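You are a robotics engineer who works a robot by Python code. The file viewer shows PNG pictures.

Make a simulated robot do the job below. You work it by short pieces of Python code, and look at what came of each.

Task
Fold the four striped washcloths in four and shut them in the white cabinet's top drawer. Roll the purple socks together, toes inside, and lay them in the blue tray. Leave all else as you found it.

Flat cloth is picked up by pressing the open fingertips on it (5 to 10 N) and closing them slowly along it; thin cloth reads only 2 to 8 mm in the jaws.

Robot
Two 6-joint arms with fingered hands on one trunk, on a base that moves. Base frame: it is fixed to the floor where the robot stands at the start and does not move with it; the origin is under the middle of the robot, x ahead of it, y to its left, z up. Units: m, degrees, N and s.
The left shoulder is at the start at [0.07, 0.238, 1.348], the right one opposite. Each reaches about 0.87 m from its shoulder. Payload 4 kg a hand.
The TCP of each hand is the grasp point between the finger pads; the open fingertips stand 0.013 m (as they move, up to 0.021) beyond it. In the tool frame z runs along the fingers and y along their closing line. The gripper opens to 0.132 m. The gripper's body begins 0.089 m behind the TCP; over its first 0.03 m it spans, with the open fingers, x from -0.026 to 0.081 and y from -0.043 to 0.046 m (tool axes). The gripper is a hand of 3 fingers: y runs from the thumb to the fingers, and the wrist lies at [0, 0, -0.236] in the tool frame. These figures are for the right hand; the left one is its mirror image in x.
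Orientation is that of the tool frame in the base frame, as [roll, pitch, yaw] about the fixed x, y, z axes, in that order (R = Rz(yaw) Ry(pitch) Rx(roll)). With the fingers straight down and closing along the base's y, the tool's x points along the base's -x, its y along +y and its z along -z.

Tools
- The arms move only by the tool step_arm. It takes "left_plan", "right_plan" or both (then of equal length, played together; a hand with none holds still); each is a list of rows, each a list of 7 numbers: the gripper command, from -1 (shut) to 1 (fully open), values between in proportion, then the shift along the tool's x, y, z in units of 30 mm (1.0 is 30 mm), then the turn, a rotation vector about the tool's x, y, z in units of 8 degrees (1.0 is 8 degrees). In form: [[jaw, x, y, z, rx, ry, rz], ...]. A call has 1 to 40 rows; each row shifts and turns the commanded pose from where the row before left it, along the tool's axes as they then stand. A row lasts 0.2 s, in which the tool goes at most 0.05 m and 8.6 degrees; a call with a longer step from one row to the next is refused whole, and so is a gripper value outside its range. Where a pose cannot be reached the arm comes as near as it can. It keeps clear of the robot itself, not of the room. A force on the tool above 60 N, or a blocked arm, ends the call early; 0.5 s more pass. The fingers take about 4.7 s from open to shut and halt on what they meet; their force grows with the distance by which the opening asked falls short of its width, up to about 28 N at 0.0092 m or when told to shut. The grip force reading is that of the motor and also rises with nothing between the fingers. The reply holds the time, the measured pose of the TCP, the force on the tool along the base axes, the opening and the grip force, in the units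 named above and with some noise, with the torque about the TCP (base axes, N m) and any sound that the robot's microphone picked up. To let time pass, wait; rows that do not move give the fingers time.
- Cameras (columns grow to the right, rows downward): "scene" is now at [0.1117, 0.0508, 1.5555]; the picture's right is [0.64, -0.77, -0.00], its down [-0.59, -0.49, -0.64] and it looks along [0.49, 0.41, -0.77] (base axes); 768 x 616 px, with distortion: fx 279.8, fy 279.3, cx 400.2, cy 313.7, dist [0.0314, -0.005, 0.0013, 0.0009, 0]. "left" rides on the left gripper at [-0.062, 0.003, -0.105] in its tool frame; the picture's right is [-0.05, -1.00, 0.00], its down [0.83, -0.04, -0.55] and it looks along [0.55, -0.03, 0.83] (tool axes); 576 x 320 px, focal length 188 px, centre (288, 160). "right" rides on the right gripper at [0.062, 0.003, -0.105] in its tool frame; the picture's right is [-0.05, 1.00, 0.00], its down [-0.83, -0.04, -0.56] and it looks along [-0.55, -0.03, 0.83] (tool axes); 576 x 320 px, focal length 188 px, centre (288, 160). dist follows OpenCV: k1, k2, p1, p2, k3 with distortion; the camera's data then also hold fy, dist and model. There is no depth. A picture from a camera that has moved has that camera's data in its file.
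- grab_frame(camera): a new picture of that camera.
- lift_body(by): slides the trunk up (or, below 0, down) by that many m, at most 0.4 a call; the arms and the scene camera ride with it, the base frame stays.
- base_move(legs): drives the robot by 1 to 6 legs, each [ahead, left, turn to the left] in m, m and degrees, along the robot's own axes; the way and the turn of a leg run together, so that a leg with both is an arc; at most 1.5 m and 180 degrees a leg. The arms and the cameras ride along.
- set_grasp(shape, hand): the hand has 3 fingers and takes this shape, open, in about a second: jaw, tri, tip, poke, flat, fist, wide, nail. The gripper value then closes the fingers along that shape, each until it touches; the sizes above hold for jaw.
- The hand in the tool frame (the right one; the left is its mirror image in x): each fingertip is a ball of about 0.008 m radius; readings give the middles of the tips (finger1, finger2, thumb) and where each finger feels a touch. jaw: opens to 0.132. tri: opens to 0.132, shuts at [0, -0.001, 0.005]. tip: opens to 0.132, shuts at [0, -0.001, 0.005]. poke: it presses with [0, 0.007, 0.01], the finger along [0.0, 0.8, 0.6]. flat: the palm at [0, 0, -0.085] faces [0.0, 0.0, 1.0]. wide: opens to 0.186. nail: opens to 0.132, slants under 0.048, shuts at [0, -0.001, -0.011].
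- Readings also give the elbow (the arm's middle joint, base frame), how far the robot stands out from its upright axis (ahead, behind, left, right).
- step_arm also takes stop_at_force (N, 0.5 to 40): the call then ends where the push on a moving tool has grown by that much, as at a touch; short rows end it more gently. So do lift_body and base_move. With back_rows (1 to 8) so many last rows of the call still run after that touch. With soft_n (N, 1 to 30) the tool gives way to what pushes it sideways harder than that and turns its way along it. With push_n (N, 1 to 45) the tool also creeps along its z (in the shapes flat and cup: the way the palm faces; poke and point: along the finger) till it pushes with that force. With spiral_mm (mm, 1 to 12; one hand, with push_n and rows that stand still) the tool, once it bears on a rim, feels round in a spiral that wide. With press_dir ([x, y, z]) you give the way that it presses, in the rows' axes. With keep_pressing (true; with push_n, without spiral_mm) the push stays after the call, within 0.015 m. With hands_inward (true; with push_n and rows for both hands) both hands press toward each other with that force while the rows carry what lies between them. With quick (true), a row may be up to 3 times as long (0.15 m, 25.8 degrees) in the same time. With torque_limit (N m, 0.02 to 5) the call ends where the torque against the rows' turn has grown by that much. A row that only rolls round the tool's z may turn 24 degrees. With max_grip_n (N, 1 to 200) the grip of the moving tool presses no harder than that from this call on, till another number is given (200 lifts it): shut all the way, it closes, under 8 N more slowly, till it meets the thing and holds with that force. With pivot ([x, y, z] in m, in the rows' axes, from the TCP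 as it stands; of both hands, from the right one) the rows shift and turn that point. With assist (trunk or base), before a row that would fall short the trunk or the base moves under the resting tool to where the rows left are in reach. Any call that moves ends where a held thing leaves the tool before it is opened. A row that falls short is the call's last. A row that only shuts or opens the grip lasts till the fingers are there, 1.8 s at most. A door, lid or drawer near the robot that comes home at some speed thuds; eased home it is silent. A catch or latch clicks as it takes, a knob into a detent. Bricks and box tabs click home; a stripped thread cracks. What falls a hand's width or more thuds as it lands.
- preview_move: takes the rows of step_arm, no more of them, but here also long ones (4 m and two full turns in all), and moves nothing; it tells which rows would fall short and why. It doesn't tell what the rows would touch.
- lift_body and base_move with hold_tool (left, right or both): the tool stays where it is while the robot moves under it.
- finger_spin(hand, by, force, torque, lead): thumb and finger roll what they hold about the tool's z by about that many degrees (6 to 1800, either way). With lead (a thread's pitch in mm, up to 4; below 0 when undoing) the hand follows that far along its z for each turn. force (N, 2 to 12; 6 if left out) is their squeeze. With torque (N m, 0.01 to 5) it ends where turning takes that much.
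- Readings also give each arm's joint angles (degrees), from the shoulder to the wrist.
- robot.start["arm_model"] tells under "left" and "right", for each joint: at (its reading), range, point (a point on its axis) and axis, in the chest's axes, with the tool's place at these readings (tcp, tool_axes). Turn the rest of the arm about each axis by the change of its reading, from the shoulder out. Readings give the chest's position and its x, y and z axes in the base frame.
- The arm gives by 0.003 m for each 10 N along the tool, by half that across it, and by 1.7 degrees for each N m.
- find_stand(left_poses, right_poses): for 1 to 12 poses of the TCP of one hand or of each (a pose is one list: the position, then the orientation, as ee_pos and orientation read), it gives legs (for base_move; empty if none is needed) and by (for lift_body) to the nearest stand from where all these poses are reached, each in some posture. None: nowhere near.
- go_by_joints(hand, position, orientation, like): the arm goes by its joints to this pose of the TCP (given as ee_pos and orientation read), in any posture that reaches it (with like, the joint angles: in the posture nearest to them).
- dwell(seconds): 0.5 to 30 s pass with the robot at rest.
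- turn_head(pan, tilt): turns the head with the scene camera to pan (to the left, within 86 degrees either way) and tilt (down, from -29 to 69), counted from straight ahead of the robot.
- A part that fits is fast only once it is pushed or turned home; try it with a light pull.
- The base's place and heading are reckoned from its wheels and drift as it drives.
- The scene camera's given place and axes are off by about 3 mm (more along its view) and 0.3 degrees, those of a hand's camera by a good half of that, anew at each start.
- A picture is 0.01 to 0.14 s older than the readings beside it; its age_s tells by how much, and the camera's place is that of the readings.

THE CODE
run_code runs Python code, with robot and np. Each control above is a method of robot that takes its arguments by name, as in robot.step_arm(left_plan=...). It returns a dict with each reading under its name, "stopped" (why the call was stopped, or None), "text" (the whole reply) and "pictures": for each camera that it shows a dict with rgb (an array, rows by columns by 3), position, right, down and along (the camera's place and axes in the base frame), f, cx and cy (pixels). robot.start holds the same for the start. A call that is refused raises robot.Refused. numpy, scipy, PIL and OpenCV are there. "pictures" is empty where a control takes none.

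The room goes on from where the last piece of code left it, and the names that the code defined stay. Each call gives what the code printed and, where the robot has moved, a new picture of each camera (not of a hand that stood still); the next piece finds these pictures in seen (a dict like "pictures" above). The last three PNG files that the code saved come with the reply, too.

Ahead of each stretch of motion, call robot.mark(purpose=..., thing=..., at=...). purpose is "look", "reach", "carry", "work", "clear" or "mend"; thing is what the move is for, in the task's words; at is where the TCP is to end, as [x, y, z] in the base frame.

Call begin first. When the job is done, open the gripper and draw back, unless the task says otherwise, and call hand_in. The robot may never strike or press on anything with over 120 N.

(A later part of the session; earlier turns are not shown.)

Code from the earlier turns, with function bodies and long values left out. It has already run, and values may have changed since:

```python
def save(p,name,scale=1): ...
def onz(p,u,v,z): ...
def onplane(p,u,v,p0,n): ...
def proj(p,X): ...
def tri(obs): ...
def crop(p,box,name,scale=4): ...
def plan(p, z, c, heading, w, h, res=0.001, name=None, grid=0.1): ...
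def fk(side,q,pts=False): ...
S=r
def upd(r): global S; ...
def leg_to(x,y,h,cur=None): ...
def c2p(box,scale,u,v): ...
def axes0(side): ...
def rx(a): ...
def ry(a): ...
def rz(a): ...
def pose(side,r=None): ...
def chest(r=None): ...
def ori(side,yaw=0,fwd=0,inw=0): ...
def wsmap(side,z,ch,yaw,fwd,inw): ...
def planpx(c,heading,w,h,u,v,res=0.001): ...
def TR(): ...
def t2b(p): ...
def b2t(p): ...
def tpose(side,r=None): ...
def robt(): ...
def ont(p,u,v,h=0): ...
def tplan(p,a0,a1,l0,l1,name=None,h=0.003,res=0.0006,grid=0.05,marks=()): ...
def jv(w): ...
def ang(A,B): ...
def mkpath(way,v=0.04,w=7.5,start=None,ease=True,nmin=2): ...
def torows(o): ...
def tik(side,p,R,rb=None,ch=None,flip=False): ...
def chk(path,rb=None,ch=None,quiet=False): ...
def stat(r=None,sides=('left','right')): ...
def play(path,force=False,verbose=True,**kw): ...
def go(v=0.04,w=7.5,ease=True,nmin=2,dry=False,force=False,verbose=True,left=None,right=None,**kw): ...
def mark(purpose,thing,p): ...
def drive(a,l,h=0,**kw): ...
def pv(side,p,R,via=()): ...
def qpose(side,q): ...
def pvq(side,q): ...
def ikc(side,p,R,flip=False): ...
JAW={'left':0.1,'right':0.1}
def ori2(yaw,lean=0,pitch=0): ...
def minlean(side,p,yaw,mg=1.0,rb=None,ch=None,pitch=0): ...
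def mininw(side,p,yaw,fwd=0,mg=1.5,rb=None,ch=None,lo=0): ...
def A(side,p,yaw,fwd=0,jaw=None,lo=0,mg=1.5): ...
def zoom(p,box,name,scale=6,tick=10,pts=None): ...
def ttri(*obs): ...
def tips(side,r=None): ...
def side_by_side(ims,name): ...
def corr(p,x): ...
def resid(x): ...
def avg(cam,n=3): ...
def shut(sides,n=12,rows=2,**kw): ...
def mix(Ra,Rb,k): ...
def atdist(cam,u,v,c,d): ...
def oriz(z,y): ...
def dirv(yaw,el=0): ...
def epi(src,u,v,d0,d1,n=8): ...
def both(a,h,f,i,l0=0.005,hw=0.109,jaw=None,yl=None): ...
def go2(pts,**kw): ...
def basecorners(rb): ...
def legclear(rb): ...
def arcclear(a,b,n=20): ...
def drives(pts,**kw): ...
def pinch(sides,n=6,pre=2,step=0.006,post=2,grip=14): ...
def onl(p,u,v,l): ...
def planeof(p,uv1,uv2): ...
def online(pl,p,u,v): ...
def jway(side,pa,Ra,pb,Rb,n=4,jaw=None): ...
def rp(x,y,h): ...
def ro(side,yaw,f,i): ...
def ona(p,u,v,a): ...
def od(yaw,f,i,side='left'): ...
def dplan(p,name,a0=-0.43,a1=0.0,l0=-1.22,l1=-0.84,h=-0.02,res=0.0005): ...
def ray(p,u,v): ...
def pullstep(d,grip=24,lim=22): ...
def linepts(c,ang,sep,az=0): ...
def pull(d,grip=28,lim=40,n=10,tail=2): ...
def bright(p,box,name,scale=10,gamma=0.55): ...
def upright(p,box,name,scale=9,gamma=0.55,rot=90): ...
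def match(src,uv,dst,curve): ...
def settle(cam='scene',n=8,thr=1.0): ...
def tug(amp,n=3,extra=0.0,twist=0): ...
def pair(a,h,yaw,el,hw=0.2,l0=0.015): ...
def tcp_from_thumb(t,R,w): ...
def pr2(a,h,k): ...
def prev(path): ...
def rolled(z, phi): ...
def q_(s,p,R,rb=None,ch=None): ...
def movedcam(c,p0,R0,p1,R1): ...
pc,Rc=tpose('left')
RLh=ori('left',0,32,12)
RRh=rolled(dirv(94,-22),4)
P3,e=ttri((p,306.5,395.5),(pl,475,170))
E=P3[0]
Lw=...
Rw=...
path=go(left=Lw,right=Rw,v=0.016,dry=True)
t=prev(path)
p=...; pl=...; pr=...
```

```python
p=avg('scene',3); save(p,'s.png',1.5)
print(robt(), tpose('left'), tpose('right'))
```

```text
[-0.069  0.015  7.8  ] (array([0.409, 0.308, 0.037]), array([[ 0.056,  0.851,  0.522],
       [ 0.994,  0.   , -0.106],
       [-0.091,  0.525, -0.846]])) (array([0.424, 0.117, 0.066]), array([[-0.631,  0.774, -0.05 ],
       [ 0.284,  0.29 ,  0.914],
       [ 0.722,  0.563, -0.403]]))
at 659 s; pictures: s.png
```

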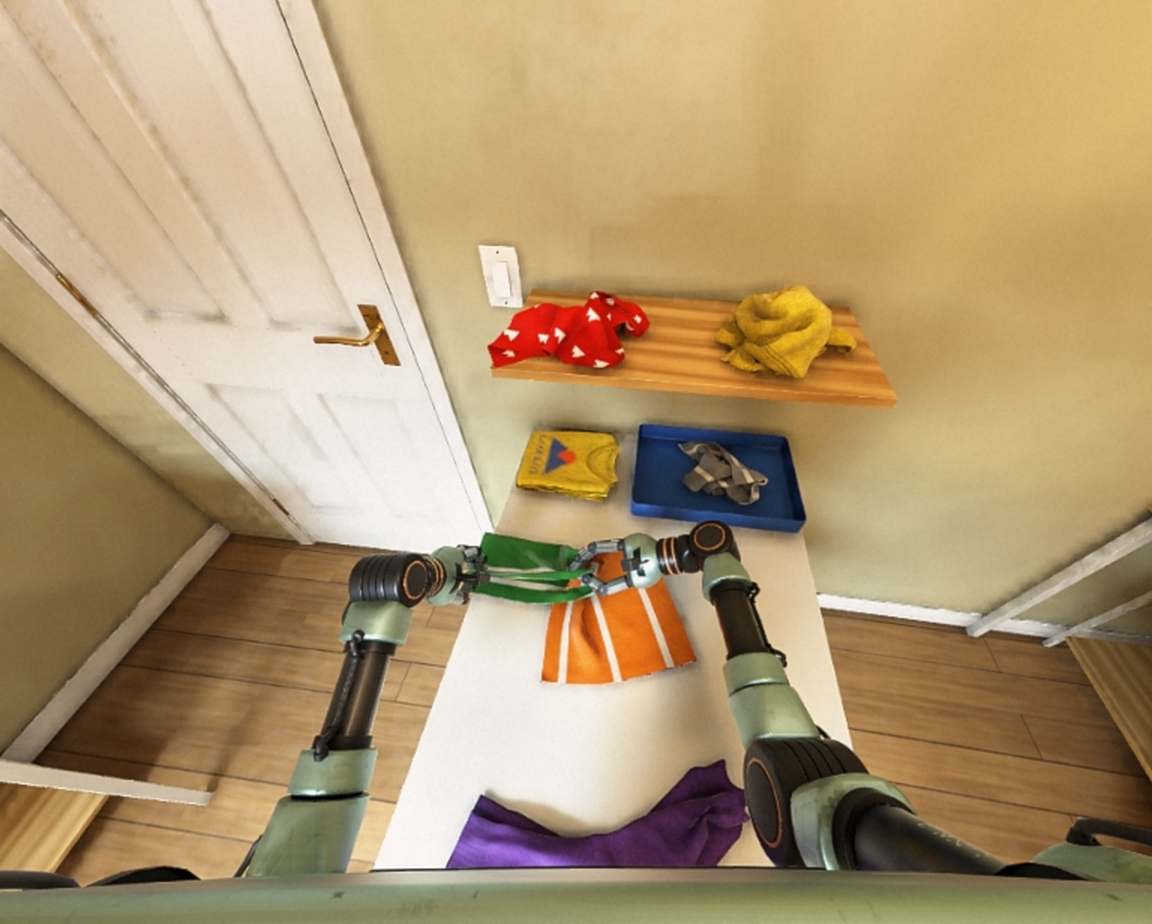

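```python
p=avg('scene',4); zoom(p,(280,330,480,470),'z.png',6)
pl=avg('left',2); pr=avg('right',2); save(pl,'l.png',2); save(pr,'r.png',2)
print(tips('left'),tips('right'),S['left_width'],S['right_width'],JAW)
```

```text
[[0.417 0.296 0.038]
 [0.419 0.32  0.037]
 [0.404 0.308 0.031]] [[0.42  0.127 0.074]
 [0.435 0.12  0.057]
 [0.418 0.119 0.059]] 0.0042 0.0 {'left': np.float64(0.0), 'right': np.float64(0.0)}
at 659 s; pictures: z.png, l.png, r.png
```

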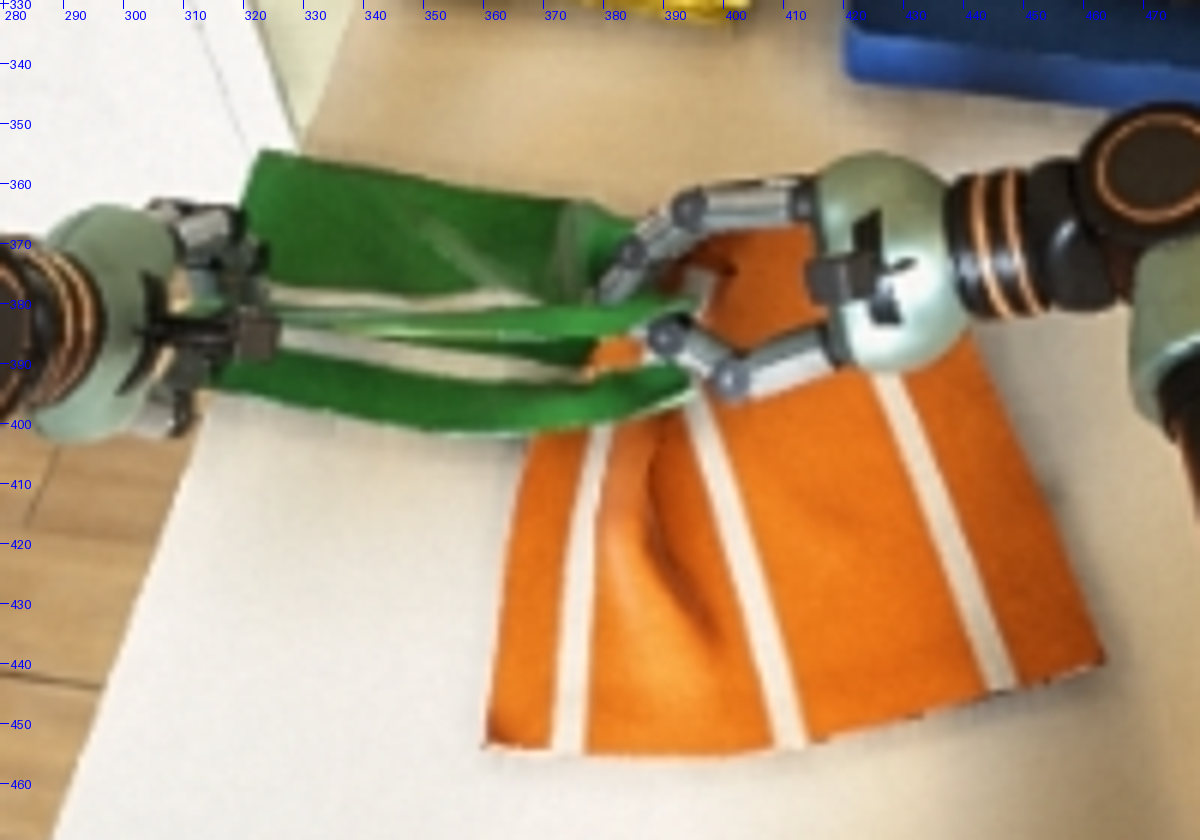

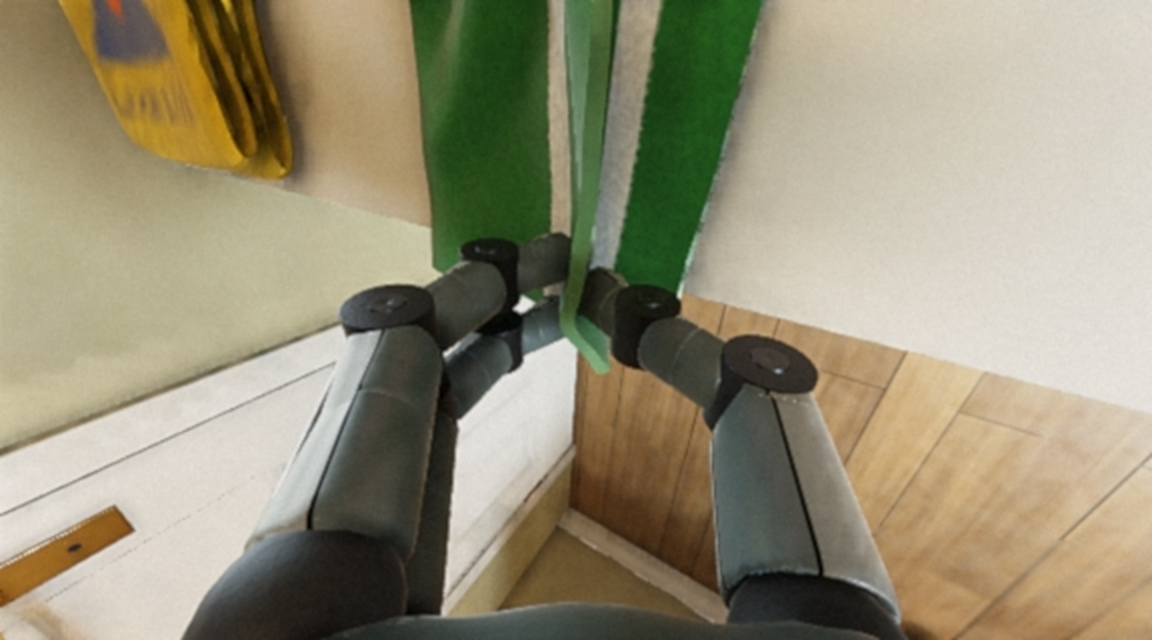

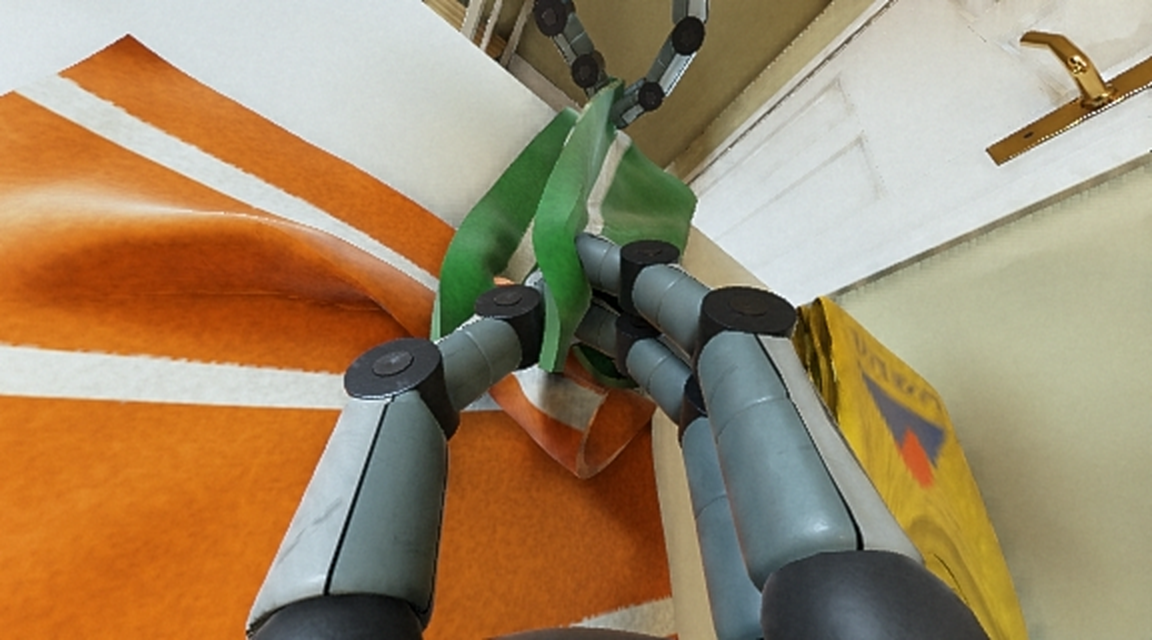

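```python
pL,RL=tpose('left'); pR,RR=tpose('right')
mark('clear','green washcloth',[0.33,0.30,0.13])
go(left=[(pL,RL,0.02)],right=[(pR,RR,0.02)],nmin=4,verbose=False)
wl=[(pL+[-0.03,0,-0.004],RL,0.02),(pL+[-0.06,0,0.0],RL,0.02),(pL+[-0.09,-0.01,0.09],RL,0.04)]
wr=[(pR+[-0.022,-0.012,0.003],RR,0.022),(pR+[-0.045,-0.04,0.018],RR,0.022),(pR+[-0.08,-0.12,0.08],RR,0.04)]
path=go(left=wl,right=wr,v=0.02,dry=True)
play(path)
p=avg('scene',3); zoom(p,(280,330,480,470),'z.png',6)
```

```text
left rows 11 min margin 11.7 at row 11 [-16.  15.   0. 132.  20. -83.   2.] end q [-16.  15.   0. 132.  20. -83.   2.] max joint step 4 min elbow h 0.21
right rows 11 min margin 2.2 at row 1 [ 13.  -7.   0.  71.  60. -81. -41.] end q [ -4.  11.   0. 105.  76. -87. -25.] max joint step 5 min elbow h 0.21
left rows 11 min margin 11.7 at row 11 [-16.  15.   0. 132.  20. -83.   2.] end q [-16.  15.   0. 132.  20. -83.   2.] max joint step 4 min elbow h 0.21
right rows 11 min margin 2.2 at row 1 [ 13.  -7.   0.  71.  60. -81. -41.] end q [ -4.  11.   0. 105.  76. -87. -25.] max joint step 5 min elbow h 0.21
left err mm [-0.3  0.1  0. ] deg 0.1
right err mm [-0.3 -0.8  0.7] deg 0.1
left p [0.319 0.298 0.127] F [0.1 0.3 0.8] w 0.0389 grip 0.1 tip h [0.13  0.128 0.101]
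right p [ 0.344 -0.004  0.146] F [ 0.6 -0.3 -1.1] w 0.0395 grip 0.2 tip h [0.161 0.144 0.121]
t 663.5 chest 1.305 stopped None ["left joints allow a turn about the tool's z of: [170.0, -170.0]", "right joints allow a turn about the tool's z of: [190.0, -140.0]"]
at 663 s; pictures: scene, right, left, z.png
```

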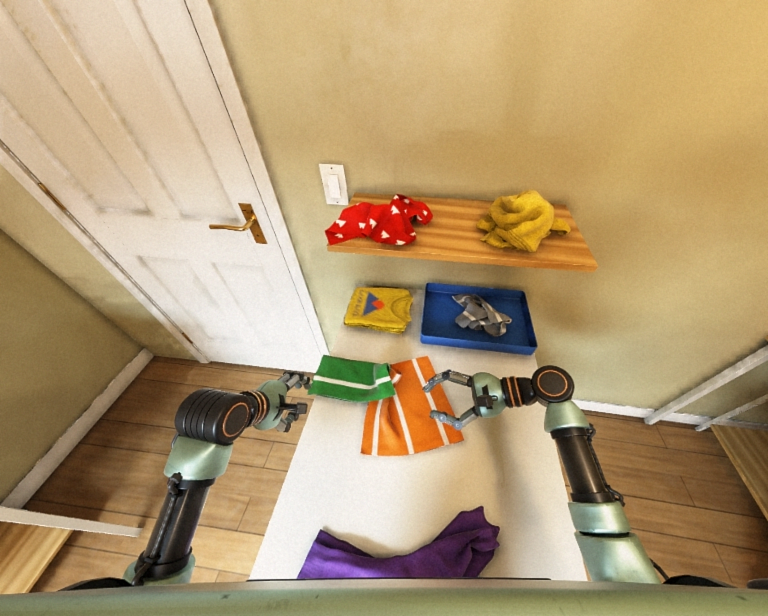

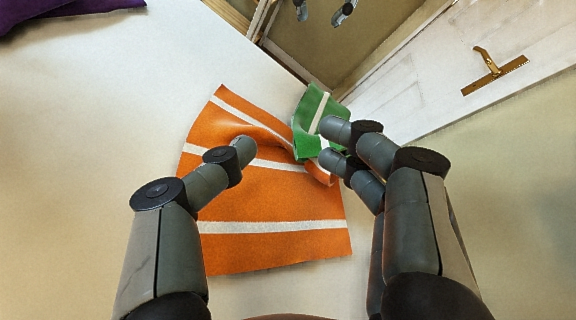

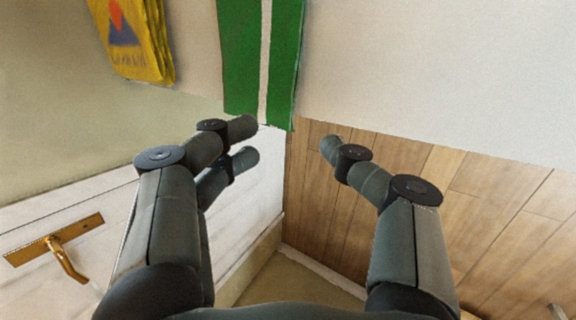

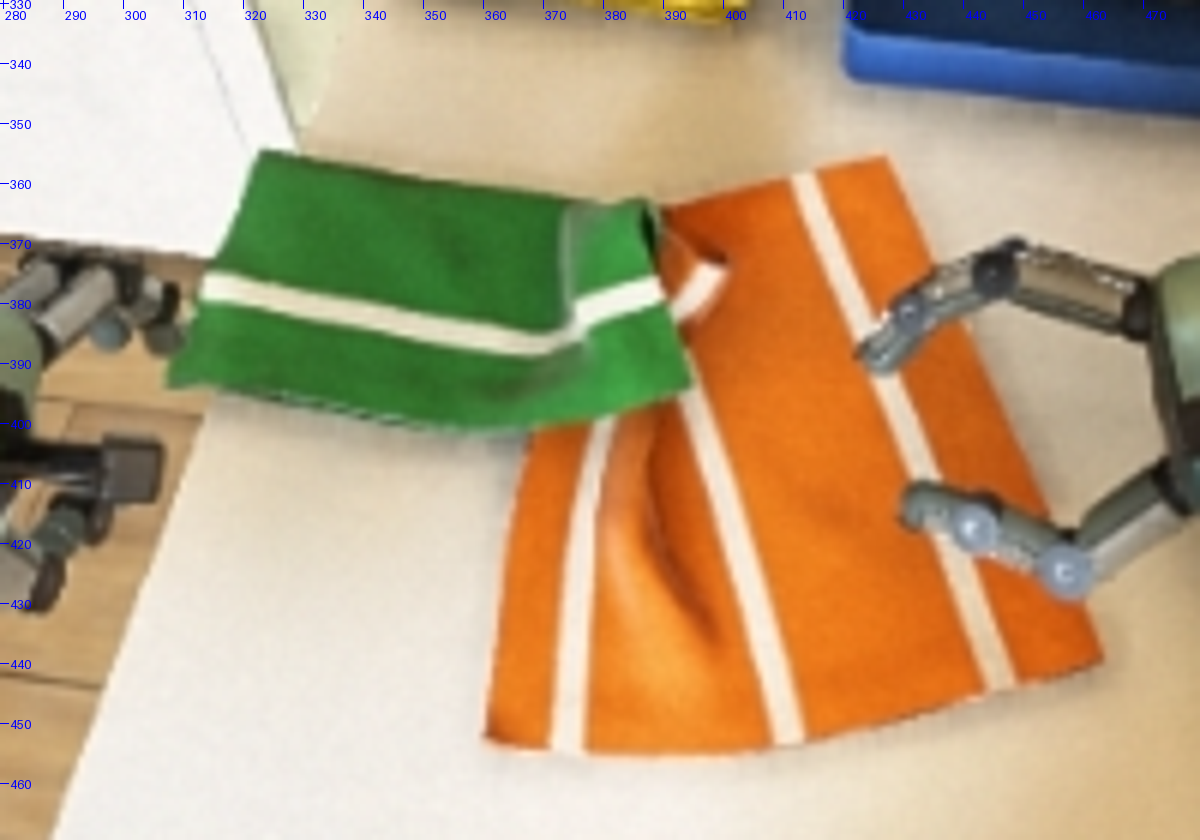

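```python
ps=avg('scene',5); pr=avg('right',4)
tplan(ps,0.18,0.62,-0.20,0.38,'a.png',h=0.004,res=0.0005)
tplan(pr,0.18,0.62,-0.20,0.38,'b.png',h=0.004,res=0.0005)
zoom(pr,(170,60,380,290),'c.png',5)
```

```text
at 663 s; pictures: a.png, b.png, c.png
```

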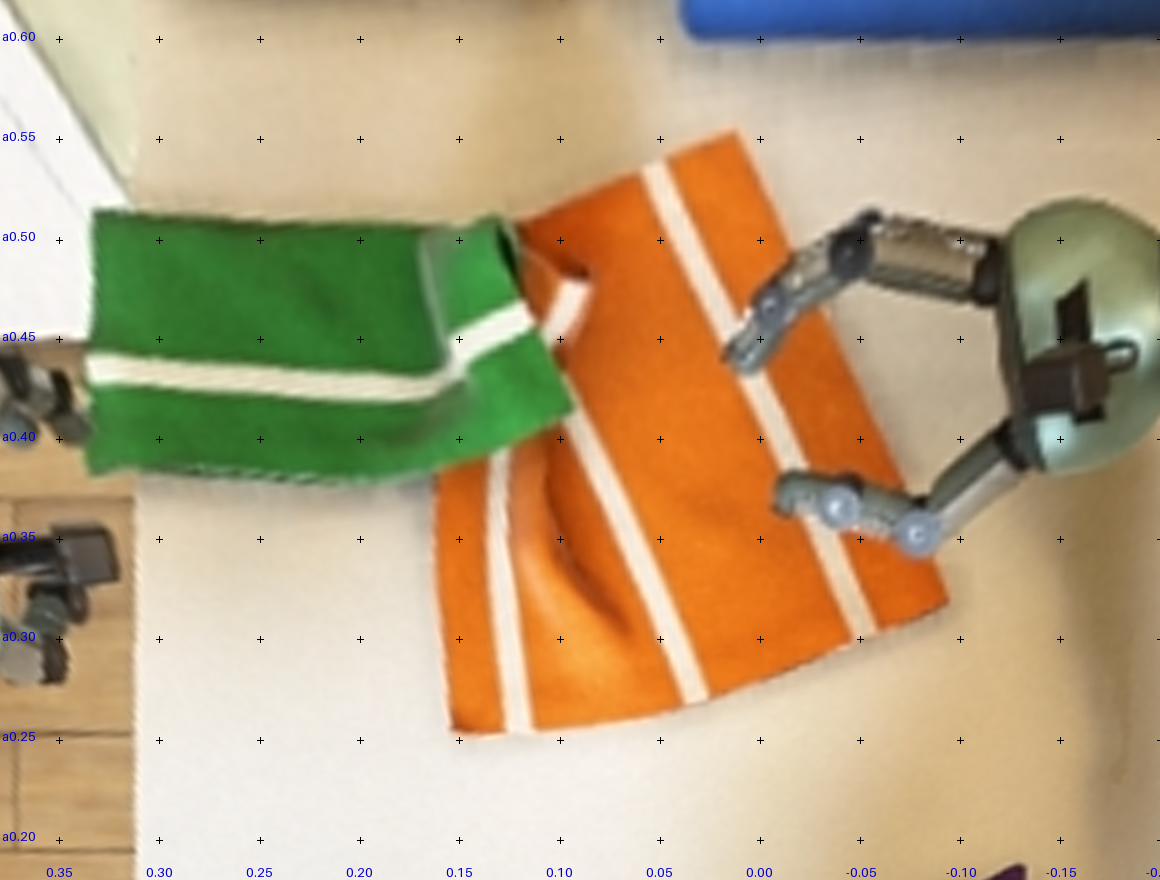

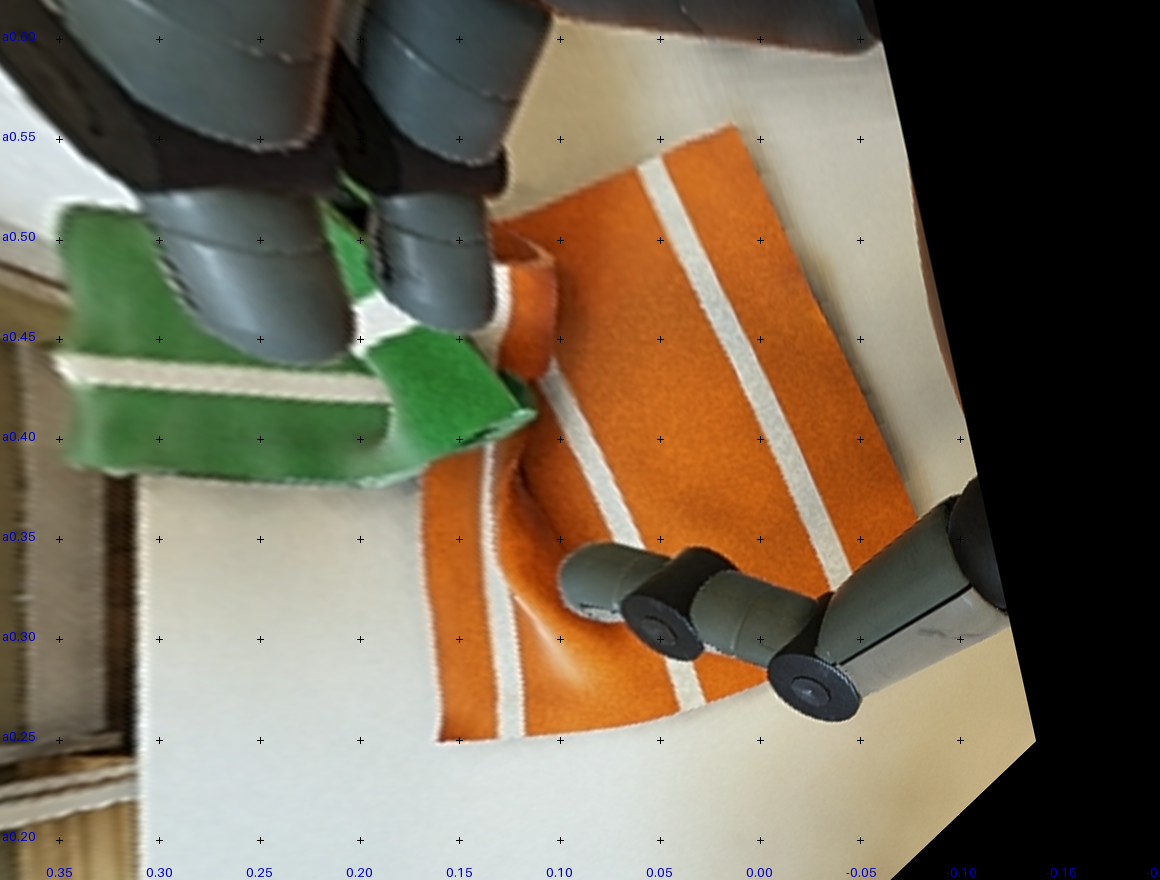

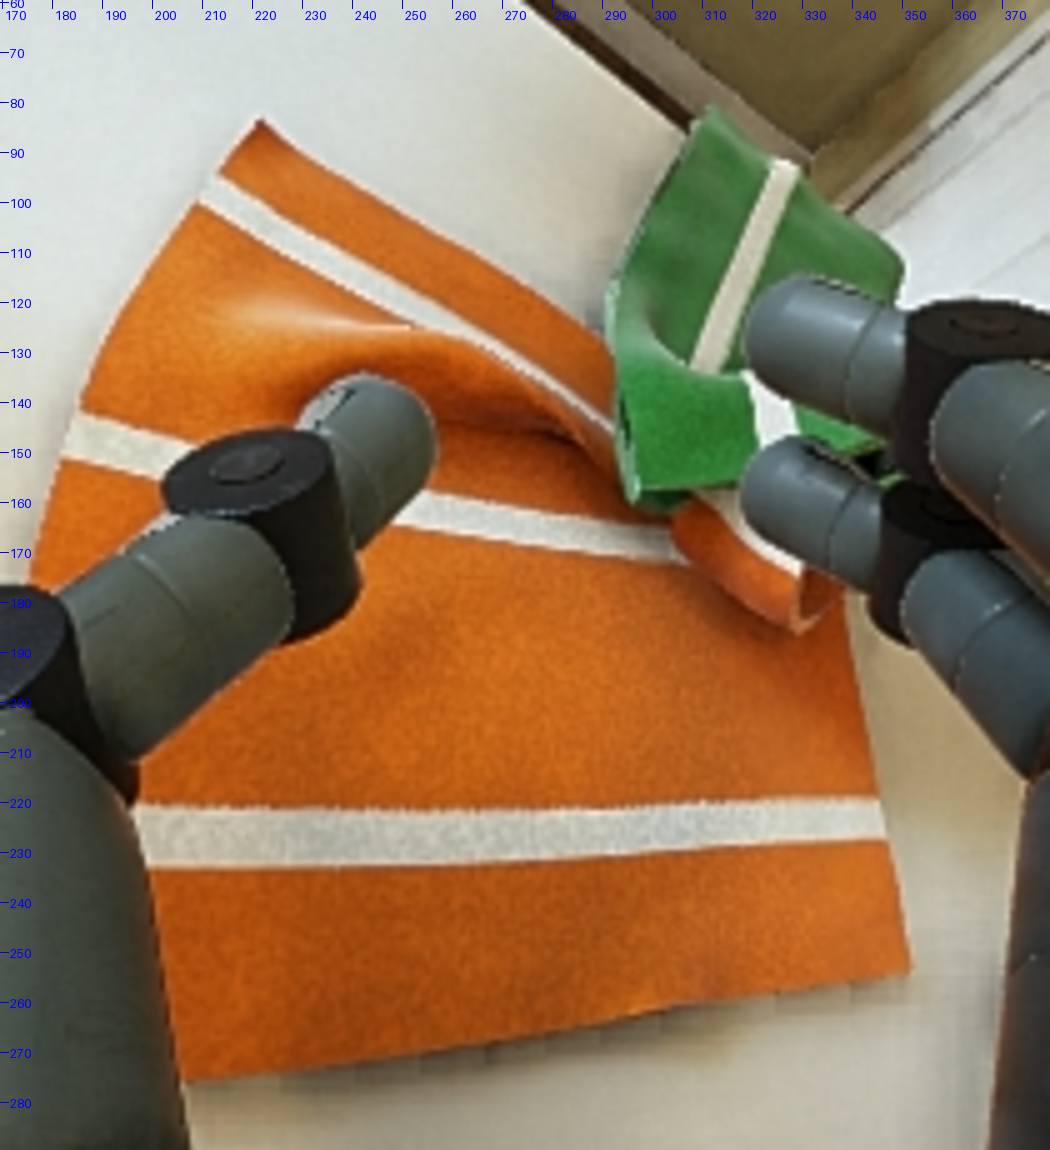

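```python
for rb in [(-0.069,0.015,7.8),(-0.069,0.03,0)]:
    print(rb)
    for inw in (0,10,15,20,25):
        print(' inw',inw,'L',q_('left',[0.28,0.127,0.015],ori('left',0,0,inw),rb,1.305),'R',q_('right',[0.275,-0.066,0.015],ori('right',0,0,inw),rb,1.305))
        print('        far L',q_('left',[0.47,0.127,0.06],ori('left',0,15,inw),rb,1.305),'R',q_('right',[0.47,-0.066,0.03],ori('right',0,15,inw),rb,1.305))
```

```text
(-0.069, 0.015, 7.8)
 inw 0 L [-12 -39   0 104 -38 -89 -17] m-30 R [-17 -31   0 114 -29 -94  -4] m-21
        far L [ 16 -29   0  82 -27 -84  -4] m-19 R [  9 -16   0  91 -18 -86   7] m-7
 inw 10 L [-10 -30   0 106 -20 -97 -15] m-21 R [-17 -20   0 116  -9 -98   0] m-11
        far L [ 17 -23   0  84 -11 -87  -6] m-13 R [  8  -9   0  94  -1 -86   6] m0
 inw 15 L [  -9  -25    0  106  -11 -100  -13] m-16 R [-17 -15   0 117   1 -98   4] m-5
        far L [ 17 -20   0  84  -3 -88  -6] m-10 R [  8  -6   0  94   7 -85   6] m3
 inw 20 L [  -8  -21    0  106   -1 -101  -10] m-11 R [-17  -9   0 117  11 -97   7] m0
        far L [ 17 -17   0  83   5 -88  -7] m-7 R [  8  -2   0  93  16 -84   6] m7
 inw 25 L [  -7  -16    0  105    9 -101   -8] m-7 R [-18  -4   0 116  21 -95   9] m6
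        far L [ 18 -13   0  82  13 -88  -7] m-3 R [  7   1   0  92  24 -82   5] m10
(-0.069, 0.03, 0)
 inw 0 L [-14 -34   0 109 -33 -92 -11] m-25 R [-15 -36   0 109 -35 -91 -11] m-27
        far L [ 13 -23   0  89 -23 -87   0] m-14 R [ 13 -22   0  84 -22 -82   2] m-13
 inw 10 L [-13 -25   0 111 -14 -98  -7] m-15 R [-14 -26   0 112 -16 -98  -8] m-17
        far L [ 13 -17   0  91  -7 -89  -1] m-7 R [ 12 -16   0  87  -6 -84   0] m-7
 inw 15 L [ -12  -20    0  111   -4 -100   -5] m-10 R [-13 -21   0 112  -6 -99  -6] m-12
        far L [ 13 -13   0  91   2 -89   0] m-4 R [ 12 -13   0  87   2 -84  -1] m-4
 inw 20 L [ -12  -14    0  111    6 -100   -2] m-5 R [ -13  -16    0  112    5 -100   -3] m-6
        far L [ 13 -10   0  91  10 -89  -1] m-0 R [ 12 -10   0  86  10 -84  -2] m-0
 inw 25 L [-12 -10   0 110  16 -99   1] m-0 R [-13 -11   0 111  15 -99   0] m-1
        far L [ 13  -6   0  90  19 -88  -1] m3 R [ 13  -7   0  85  19 -83  -3] m3
at 663 s; pictures: none, as the robot has not moved
```

```python
print(arcclear(tuple(robt()),(-0.069,0.028,0)))
mark('reach','orange washcloth',[0.50,0.025,0.05])
upd(robot.set_grasp(shape='jaw',hand='right')); JAW['right']=S['right_width']
drive(-0.069,0.028,0)
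RL=ori('left',0,12,14); RR=ori('right',0,12,42)
print(q_('left',[0.425,0.215,0.02],RL),q_('right',[0.50,0.025,0.02],RR),q_('right',[0.455,-0.065,0.02],RR))
print(tpose('left')[0],tpose('right')[0])
```

```text
0.018
robot at [-0.068  0.027  0.   ] None
[  6   2   0  95  16 -89   0] m11 [ 23  -9   0  61  34 -74  -8] m2 [ 13   1   0  76  44 -81  -9] m11
[0.353 0.255 0.127] [ 0.337 -0.047  0.146]
at 666 s; pictures: scene, right, left
```

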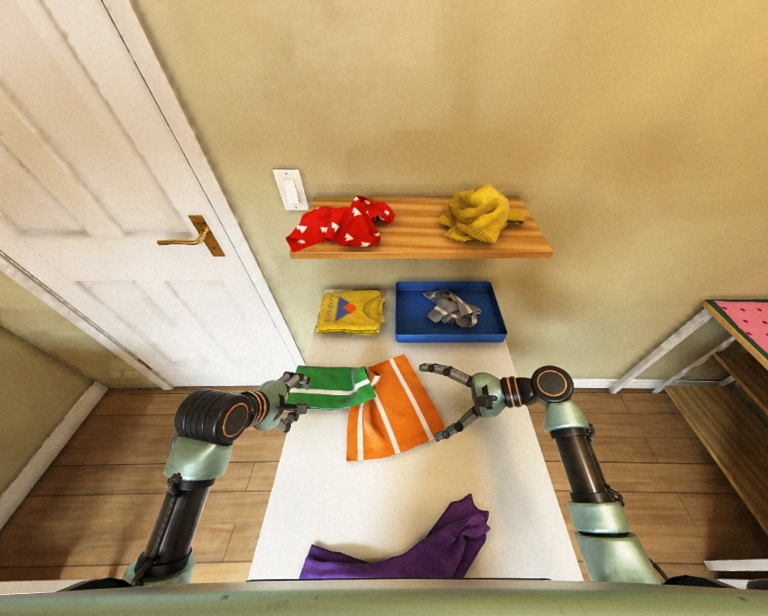

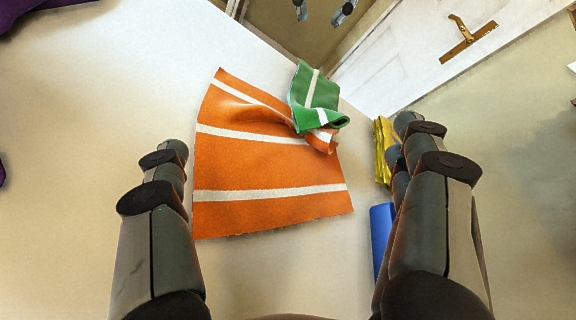

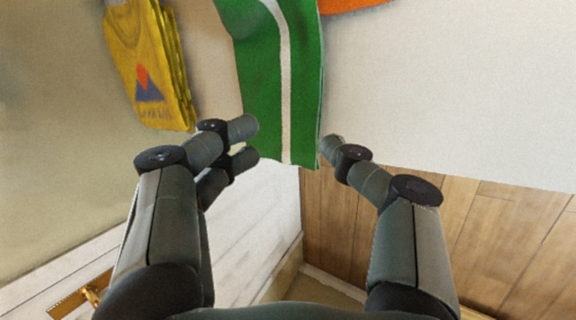

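```python
RL=ori('left',0,3,12); RR=ori('right',0,10,45)
mark('reach','orange washcloth',[0.497,0.028,0.02])
go(left=[([0.42,0.222,0.075],RL,0.04),([0.435,0.215,0.05],RL,0.04)],right=[([0.44,-0.02,0.10],mix(tpose('right')[1],RR,0.7),0.04),([0.497,0.028,0.045],RR,0.015)],v=0.035)
r=go(left=[([0.435,0.215,0.018],RL,0.04)],v=0.006,ease=False,stop_at_force=4)
r=go(right=[([0.497,0.028,0.012],RR,0.015)],v=0.006,ease=False,stop_at_force=3)
print(tips('left'),tips('right'))
```

```text
left rows 20 min margin 8.0 at row 15 [  13.    2.    0.   98.   14. -107.    4.] end q [  15.    0.    0.   91.   12. -102.    3.] max joint step 3 min elbow h 0.21
right rows 20 min margin 2.7 at row 20 [ 24.  -9.   0.  64.  37. -79.  -6.] end q [ 24.  -9.   0.  64.  37. -79.  -6.] max joint step 7 min elbow h 0.21
left err mm [ 0.1  0.  -0.5] deg 0.3
right err mm [-0.3  0.7 -0.1] deg 0.3
left p [0.435 0.215 0.049] F [0.6 0.9 0.6] w 0.0389 grip 0.1 tip h [0.04  0.035 0.037]
right p [0.497 0.029 0.045] F [-0.  -0.1 -0.5] w 0.0162 grip 0.2 tip h [0.044 0.028 0.031]
t 670.0 chest 1.305 stopped None ["left joints allow a turn about the tool's z of: [170.0, -170.0]", "right joints allow a turn about the tool's z of: [170.0, -160.0]"]
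left rows 6 min margin 9.4 at row 1 [  15.    0.    0.   90.   12. -101.    2.] end q [ 14.   0.   0.  86.  12. -97.   1.] max joint step 1 min elbow h 0.22
left err mm [0.6 0.5 5. ] deg 0.1
left p [0.436 0.215 0.023] F [0.3 1.1 2.9] w 0.0395 grip 0.1 tip h [0.013 0.009 0.01 ]
t 672.0 chest 1.305 stopped stopped in row 6 (left hand): the force on the tool changed by as much as was asked; the commanded pose now lies on the row's line, as far along as the tool got ["left joints allow a turn about the tool's z of: [170.0, -170.0]", "stopped in row 6 (left hand): the force on the tool changed by as much as was asked; the commanded pose now lies on the row's line, as far along as the tool got"]
right rows 6 min margin 2.8 at row 1 [ 24.  -9.   0.  63.  38. -78.  -7.] end q [ 25.  -8.   0.  56.  39. -74. -10.] max joint step 1 min elbow h 0.25
right err mm [-0.2  0.6  9.3] deg 0.2
right p [0.497 0.029 0.021] F [ 0.3 -0.3  1.5] w 0.0162 grip 0.0 tip h [0.021 0.005 0.007]
t 673.9 chest 1.305 stopped stopped in row 6 (right hand): the force on the tool changed by as much as was asked; the commanded pose now lies on the row's line, as far along as the tool got ["right joints allow a turn about the tool's z of: [180.0, -160.0]", "stopped in row 6 (right hand): the force on the tool changed by as much as was asked; the commanded pose now lies on the row's line, as far along as the tool got"]
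[[0.464 0.203 0.022]
 [0.463 0.226 0.018]
 [0.407 0.214 0.019]] [[0.511 0.041 0.029]
 [0.515 0.024 0.013]
 [0.481 0.031 0.015]]
at 674 s; pictures: scene, right, left
```

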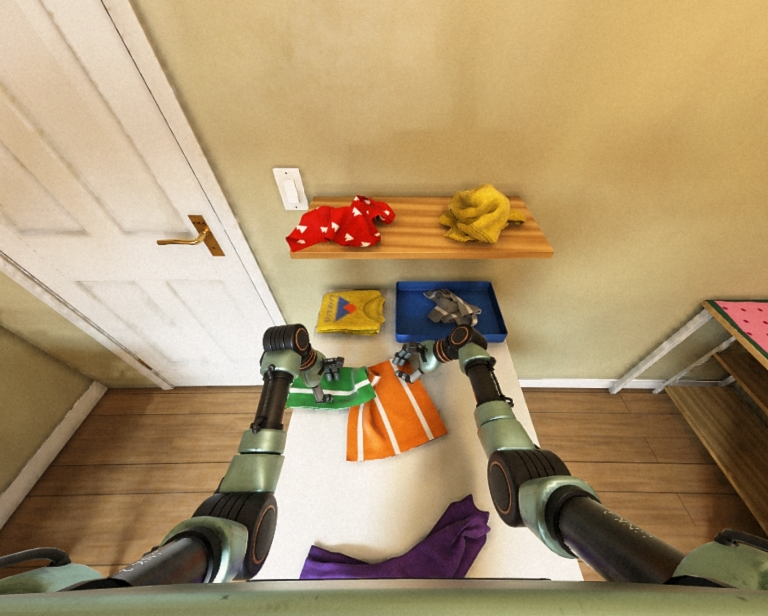

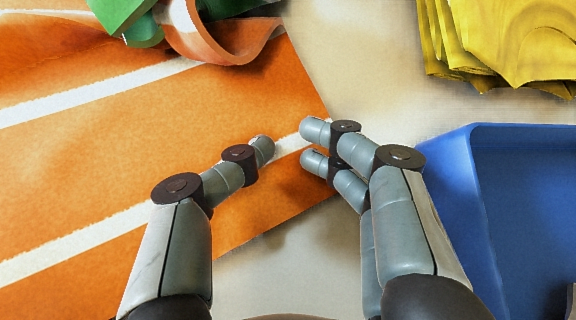

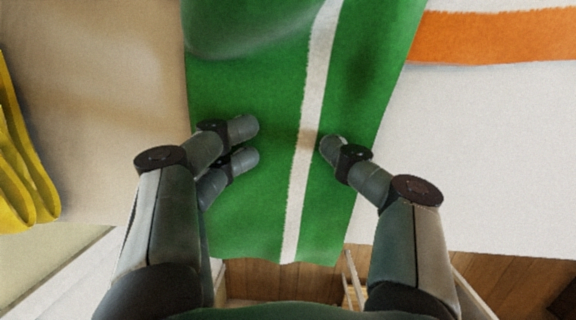

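```python
pL,_=tpose('left'); pR,_=tpose('right')
mark('work','orange washcloth',[0.455,-0.055,0.02])
go(left=[(pL+[0,0,-0.0025],RL,0.04)],right=[(pR+[0,0,-0.0015],RR,0.015)],nmin=2)
ap=np.array([0.28,0.08,0]); p0=pR+[0,0,-0.0015]
way=[(ap+rz(np.radians(-k))@(p0-ap),rz(np.radians(-k))@RR,0.015) for k in (7,14,21)]
go(right=way,v=0.012)
p=avg('scene',3); tplan(p,0.18,0.62,-0.20,0.38,'a.png',h=0.004,res=0.0005)
```

```text
left rows 3 min margin 9.6 at row 3 [ 14.   0.   0.  86.  12. -97.   2.] end q [ 14.   0.   0.  86.  12. -97.   2.] max joint step 0 min elbow h 0.22
right rows 3 min margin 3.3 at row 3 [ 25.  -8.   0.  58.  38. -75.  -9.] end q [ 25.  -8.   0.  58.  38. -75.  -9.] max joint step 0 min elbow h 0.25
left err mm [ 0.1 -0.   1.1] deg 0.3
right err mm [-0.1  0.   1.3] deg 0.3
left p [0.435 0.216 0.022] F [1.  0.5 4.3] w 0.0403 grip 0.1 tip h [0.013 0.008 0.01 ]
right p [0.497 0.029 0.021] F [ 0.6 -0.3  2.2] w 0.0162 grip 0.1 tip h [0.02  0.004 0.007]
t 674.7 chest 1.305 stopped None ["left joints allow a turn about the tool's z of: [170.0, -170.0]", "right joints allow a turn about the tool's z of: [180.0, -160.0]"]
right rows 9 min margin 3.3 at row 1 [ 23.  -8.   0.  60.  38. -75.  -8.] end q [  6.  -3.   0.  85.  38. -68.   9.] max joint step 4 min elbow h 0.21
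right err mm [0.3 0.4 0.9] deg 0.5
right p [ 0.464 -0.045  0.021] F [0.5 0.7 3.2] w 0.0162 grip 0.1 tip h [0.02  0.004 0.007]
t 676.9 chest 1.305 stopped None ["right joints allow a turn about the tool's z of: [160.0, -180.0]"]
at 677 s; pictures: scene, right, a.png
```

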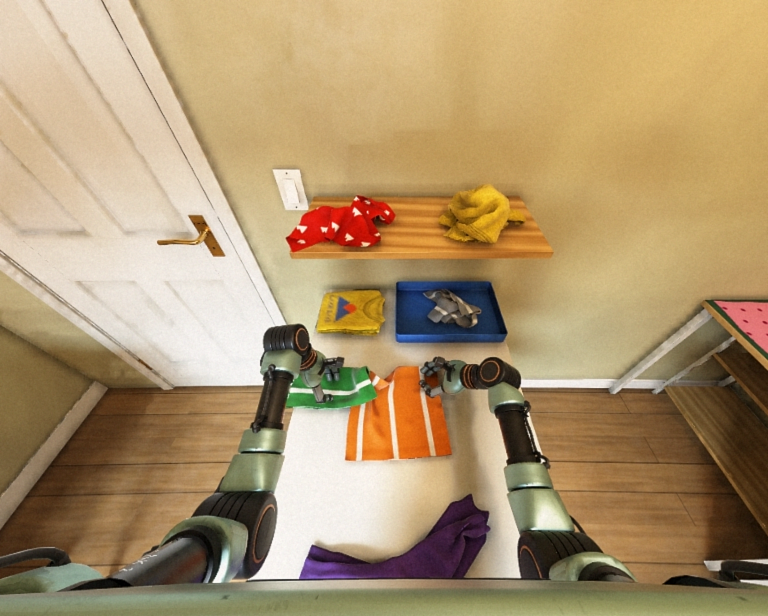

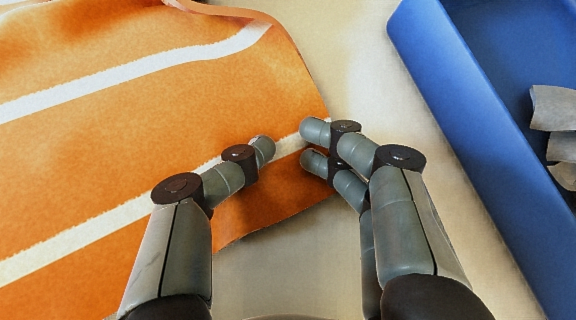

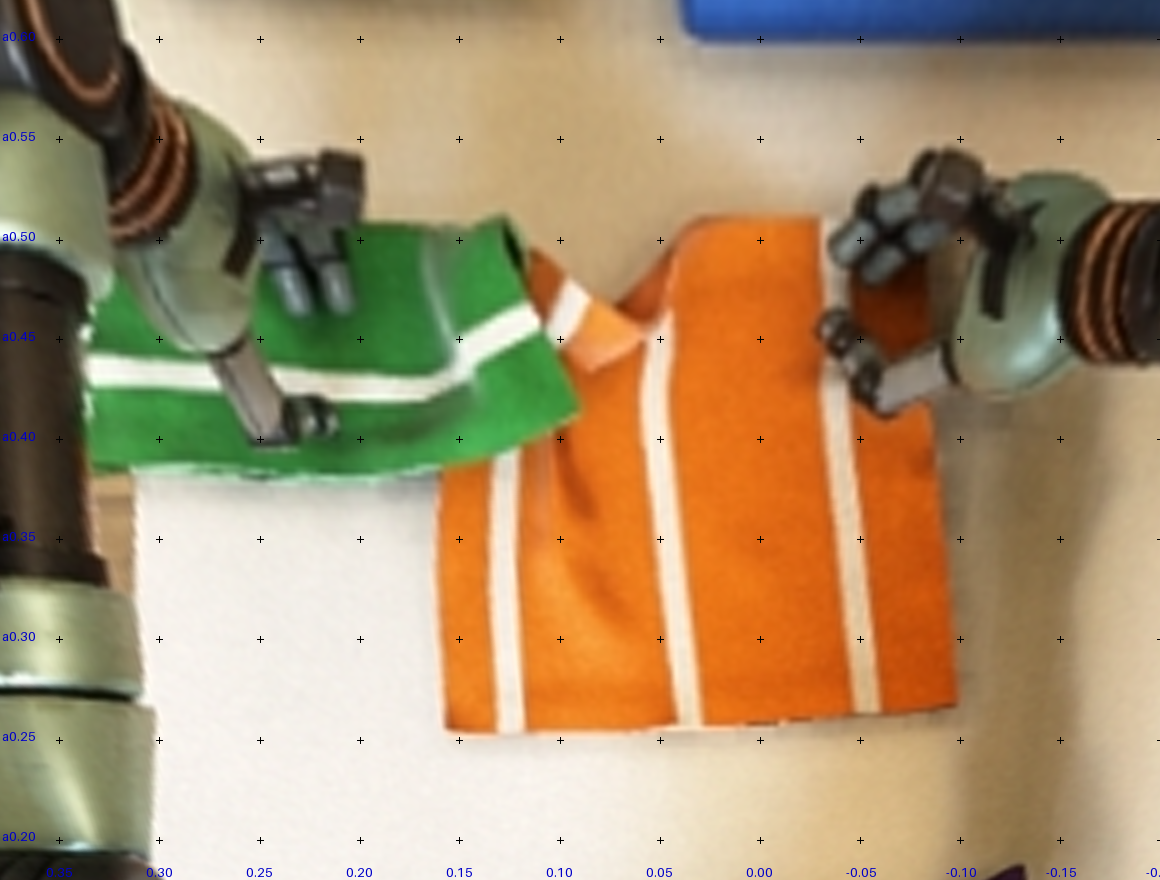

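```python
way=[(ap+rz(np.radians(-k))@(p0-ap),rz(np.radians(-k))@RR,0.015) for k in (25,)]
go(right=way,v=0.008)
p=avg('scene',3); tplan(p,0.18,0.62,-0.20,0.38,'a.png',h=0.004,res=0.0005)
pr=avg('right',3); save(pr,'r.png',2)
```

```text
right rows 5 min margin 6.2 at row 1 [  5.  -3.   0.  85.  38. -68.   9.] end q [  2.  -2.   0.  89.  38. -66.  13.] max joint step 1 min elbow h 0.21
right err mm [-0.  -0.9  0.8] deg 0.2
right p [ 0.455 -0.059  0.021] F [0.8 0.8 4.8] w 0.0151 grip 0.1 tip h [0.02  0.004 0.007]
t 678.3 chest 1.305 stopped None ["right joints allow a turn about the tool's z of: [160.0, -180.0]"]
at 678 s; pictures: scene, right, a.png, r.png
```

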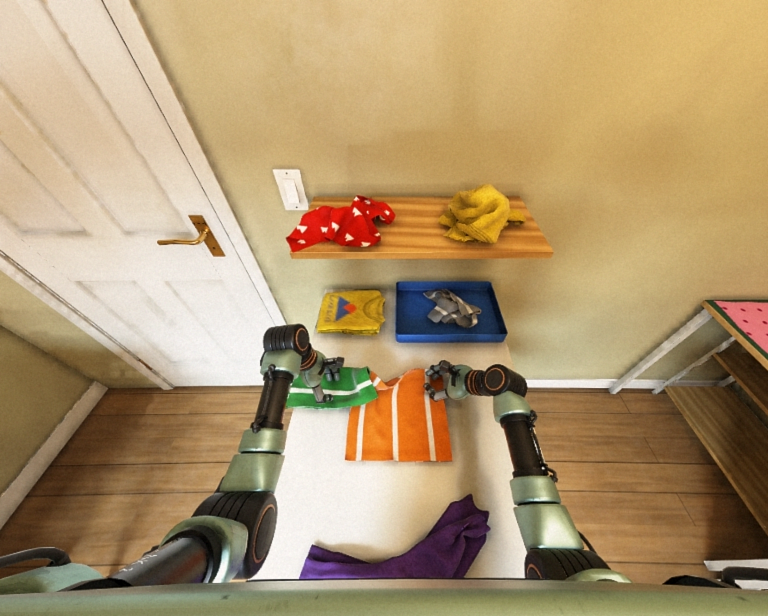

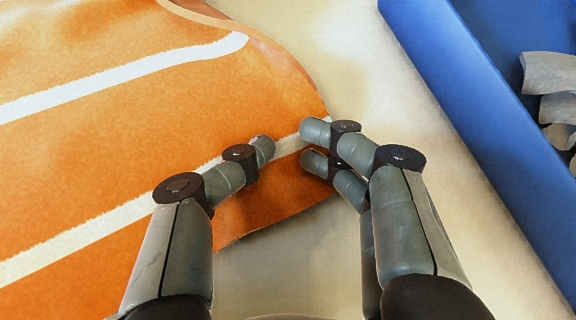

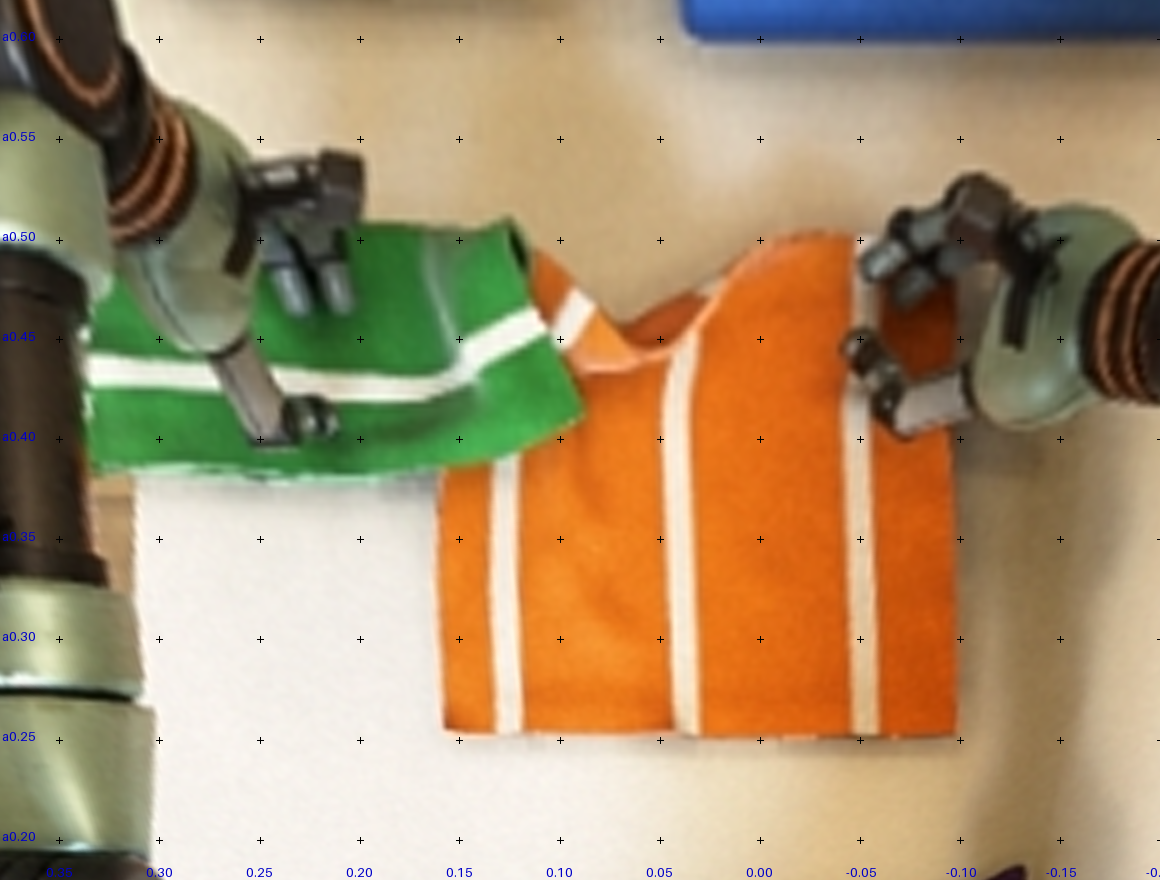

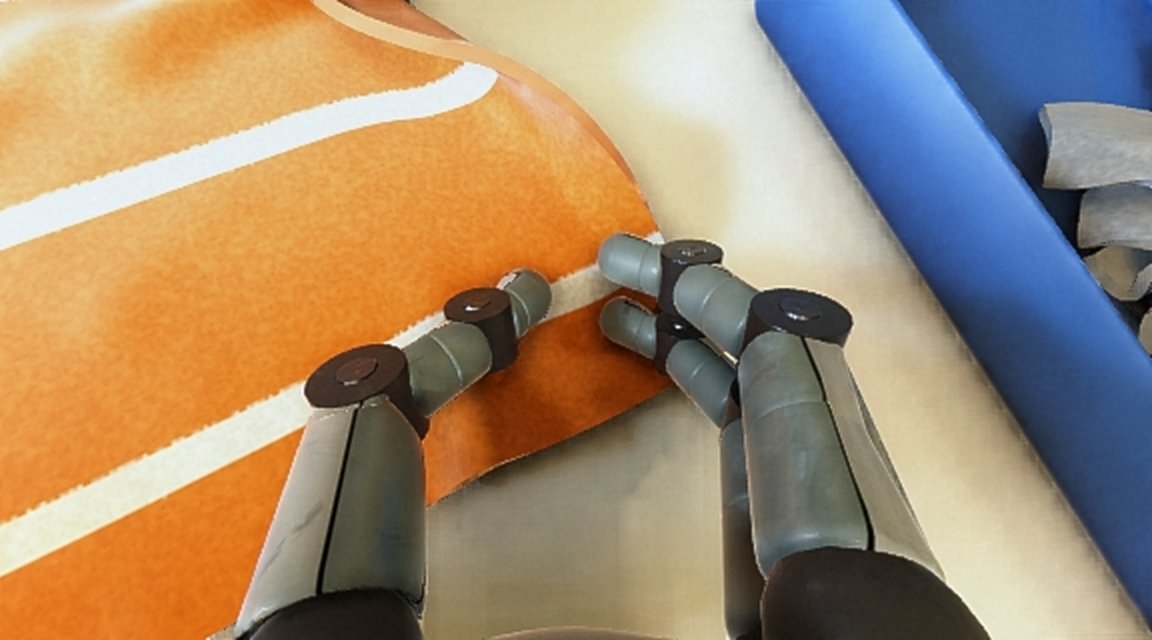

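```python
pR,Rc=tpose('right')
RRp=ori('right',0,5,27)
mark('reach','orange washcloth',[0.29,-0.07,0.03])
go(right=[(pR+[-0.003,-0.004,0.03],Rc,0.02),([0.39,-0.07,0.085],mix(Rc,RRp,0.5),0.045)],v=0.025)
p=avg('scene',3); zoom(p,(320,340,470,470),'z.png',7)
pr=avg('right',3); save(pr,'r.png',2)
```

```text
right rows 8 min margin 6.0 at row 8 [ -1.  -3.   0. 109.  30. -91.  14.] end q [ -1.  -3.   0. 109.  30. -91.  14.] max joint step 5 min elbow h 0.21
right err mm [ 0.7  1.1 -2.2] deg 0.4
right p [ 0.391 -0.069  0.083] F [-0.1 -0.3 -0.5] w 0.0431 grip 0.1 tip h [0.082 0.067 0.067]
t 681.0 chest 1.305 stopped None ["right joints allow a turn about the tool's z of: [150.0, -180.0]"]
at 681 s; pictures: scene, right, z.png, r.png
```

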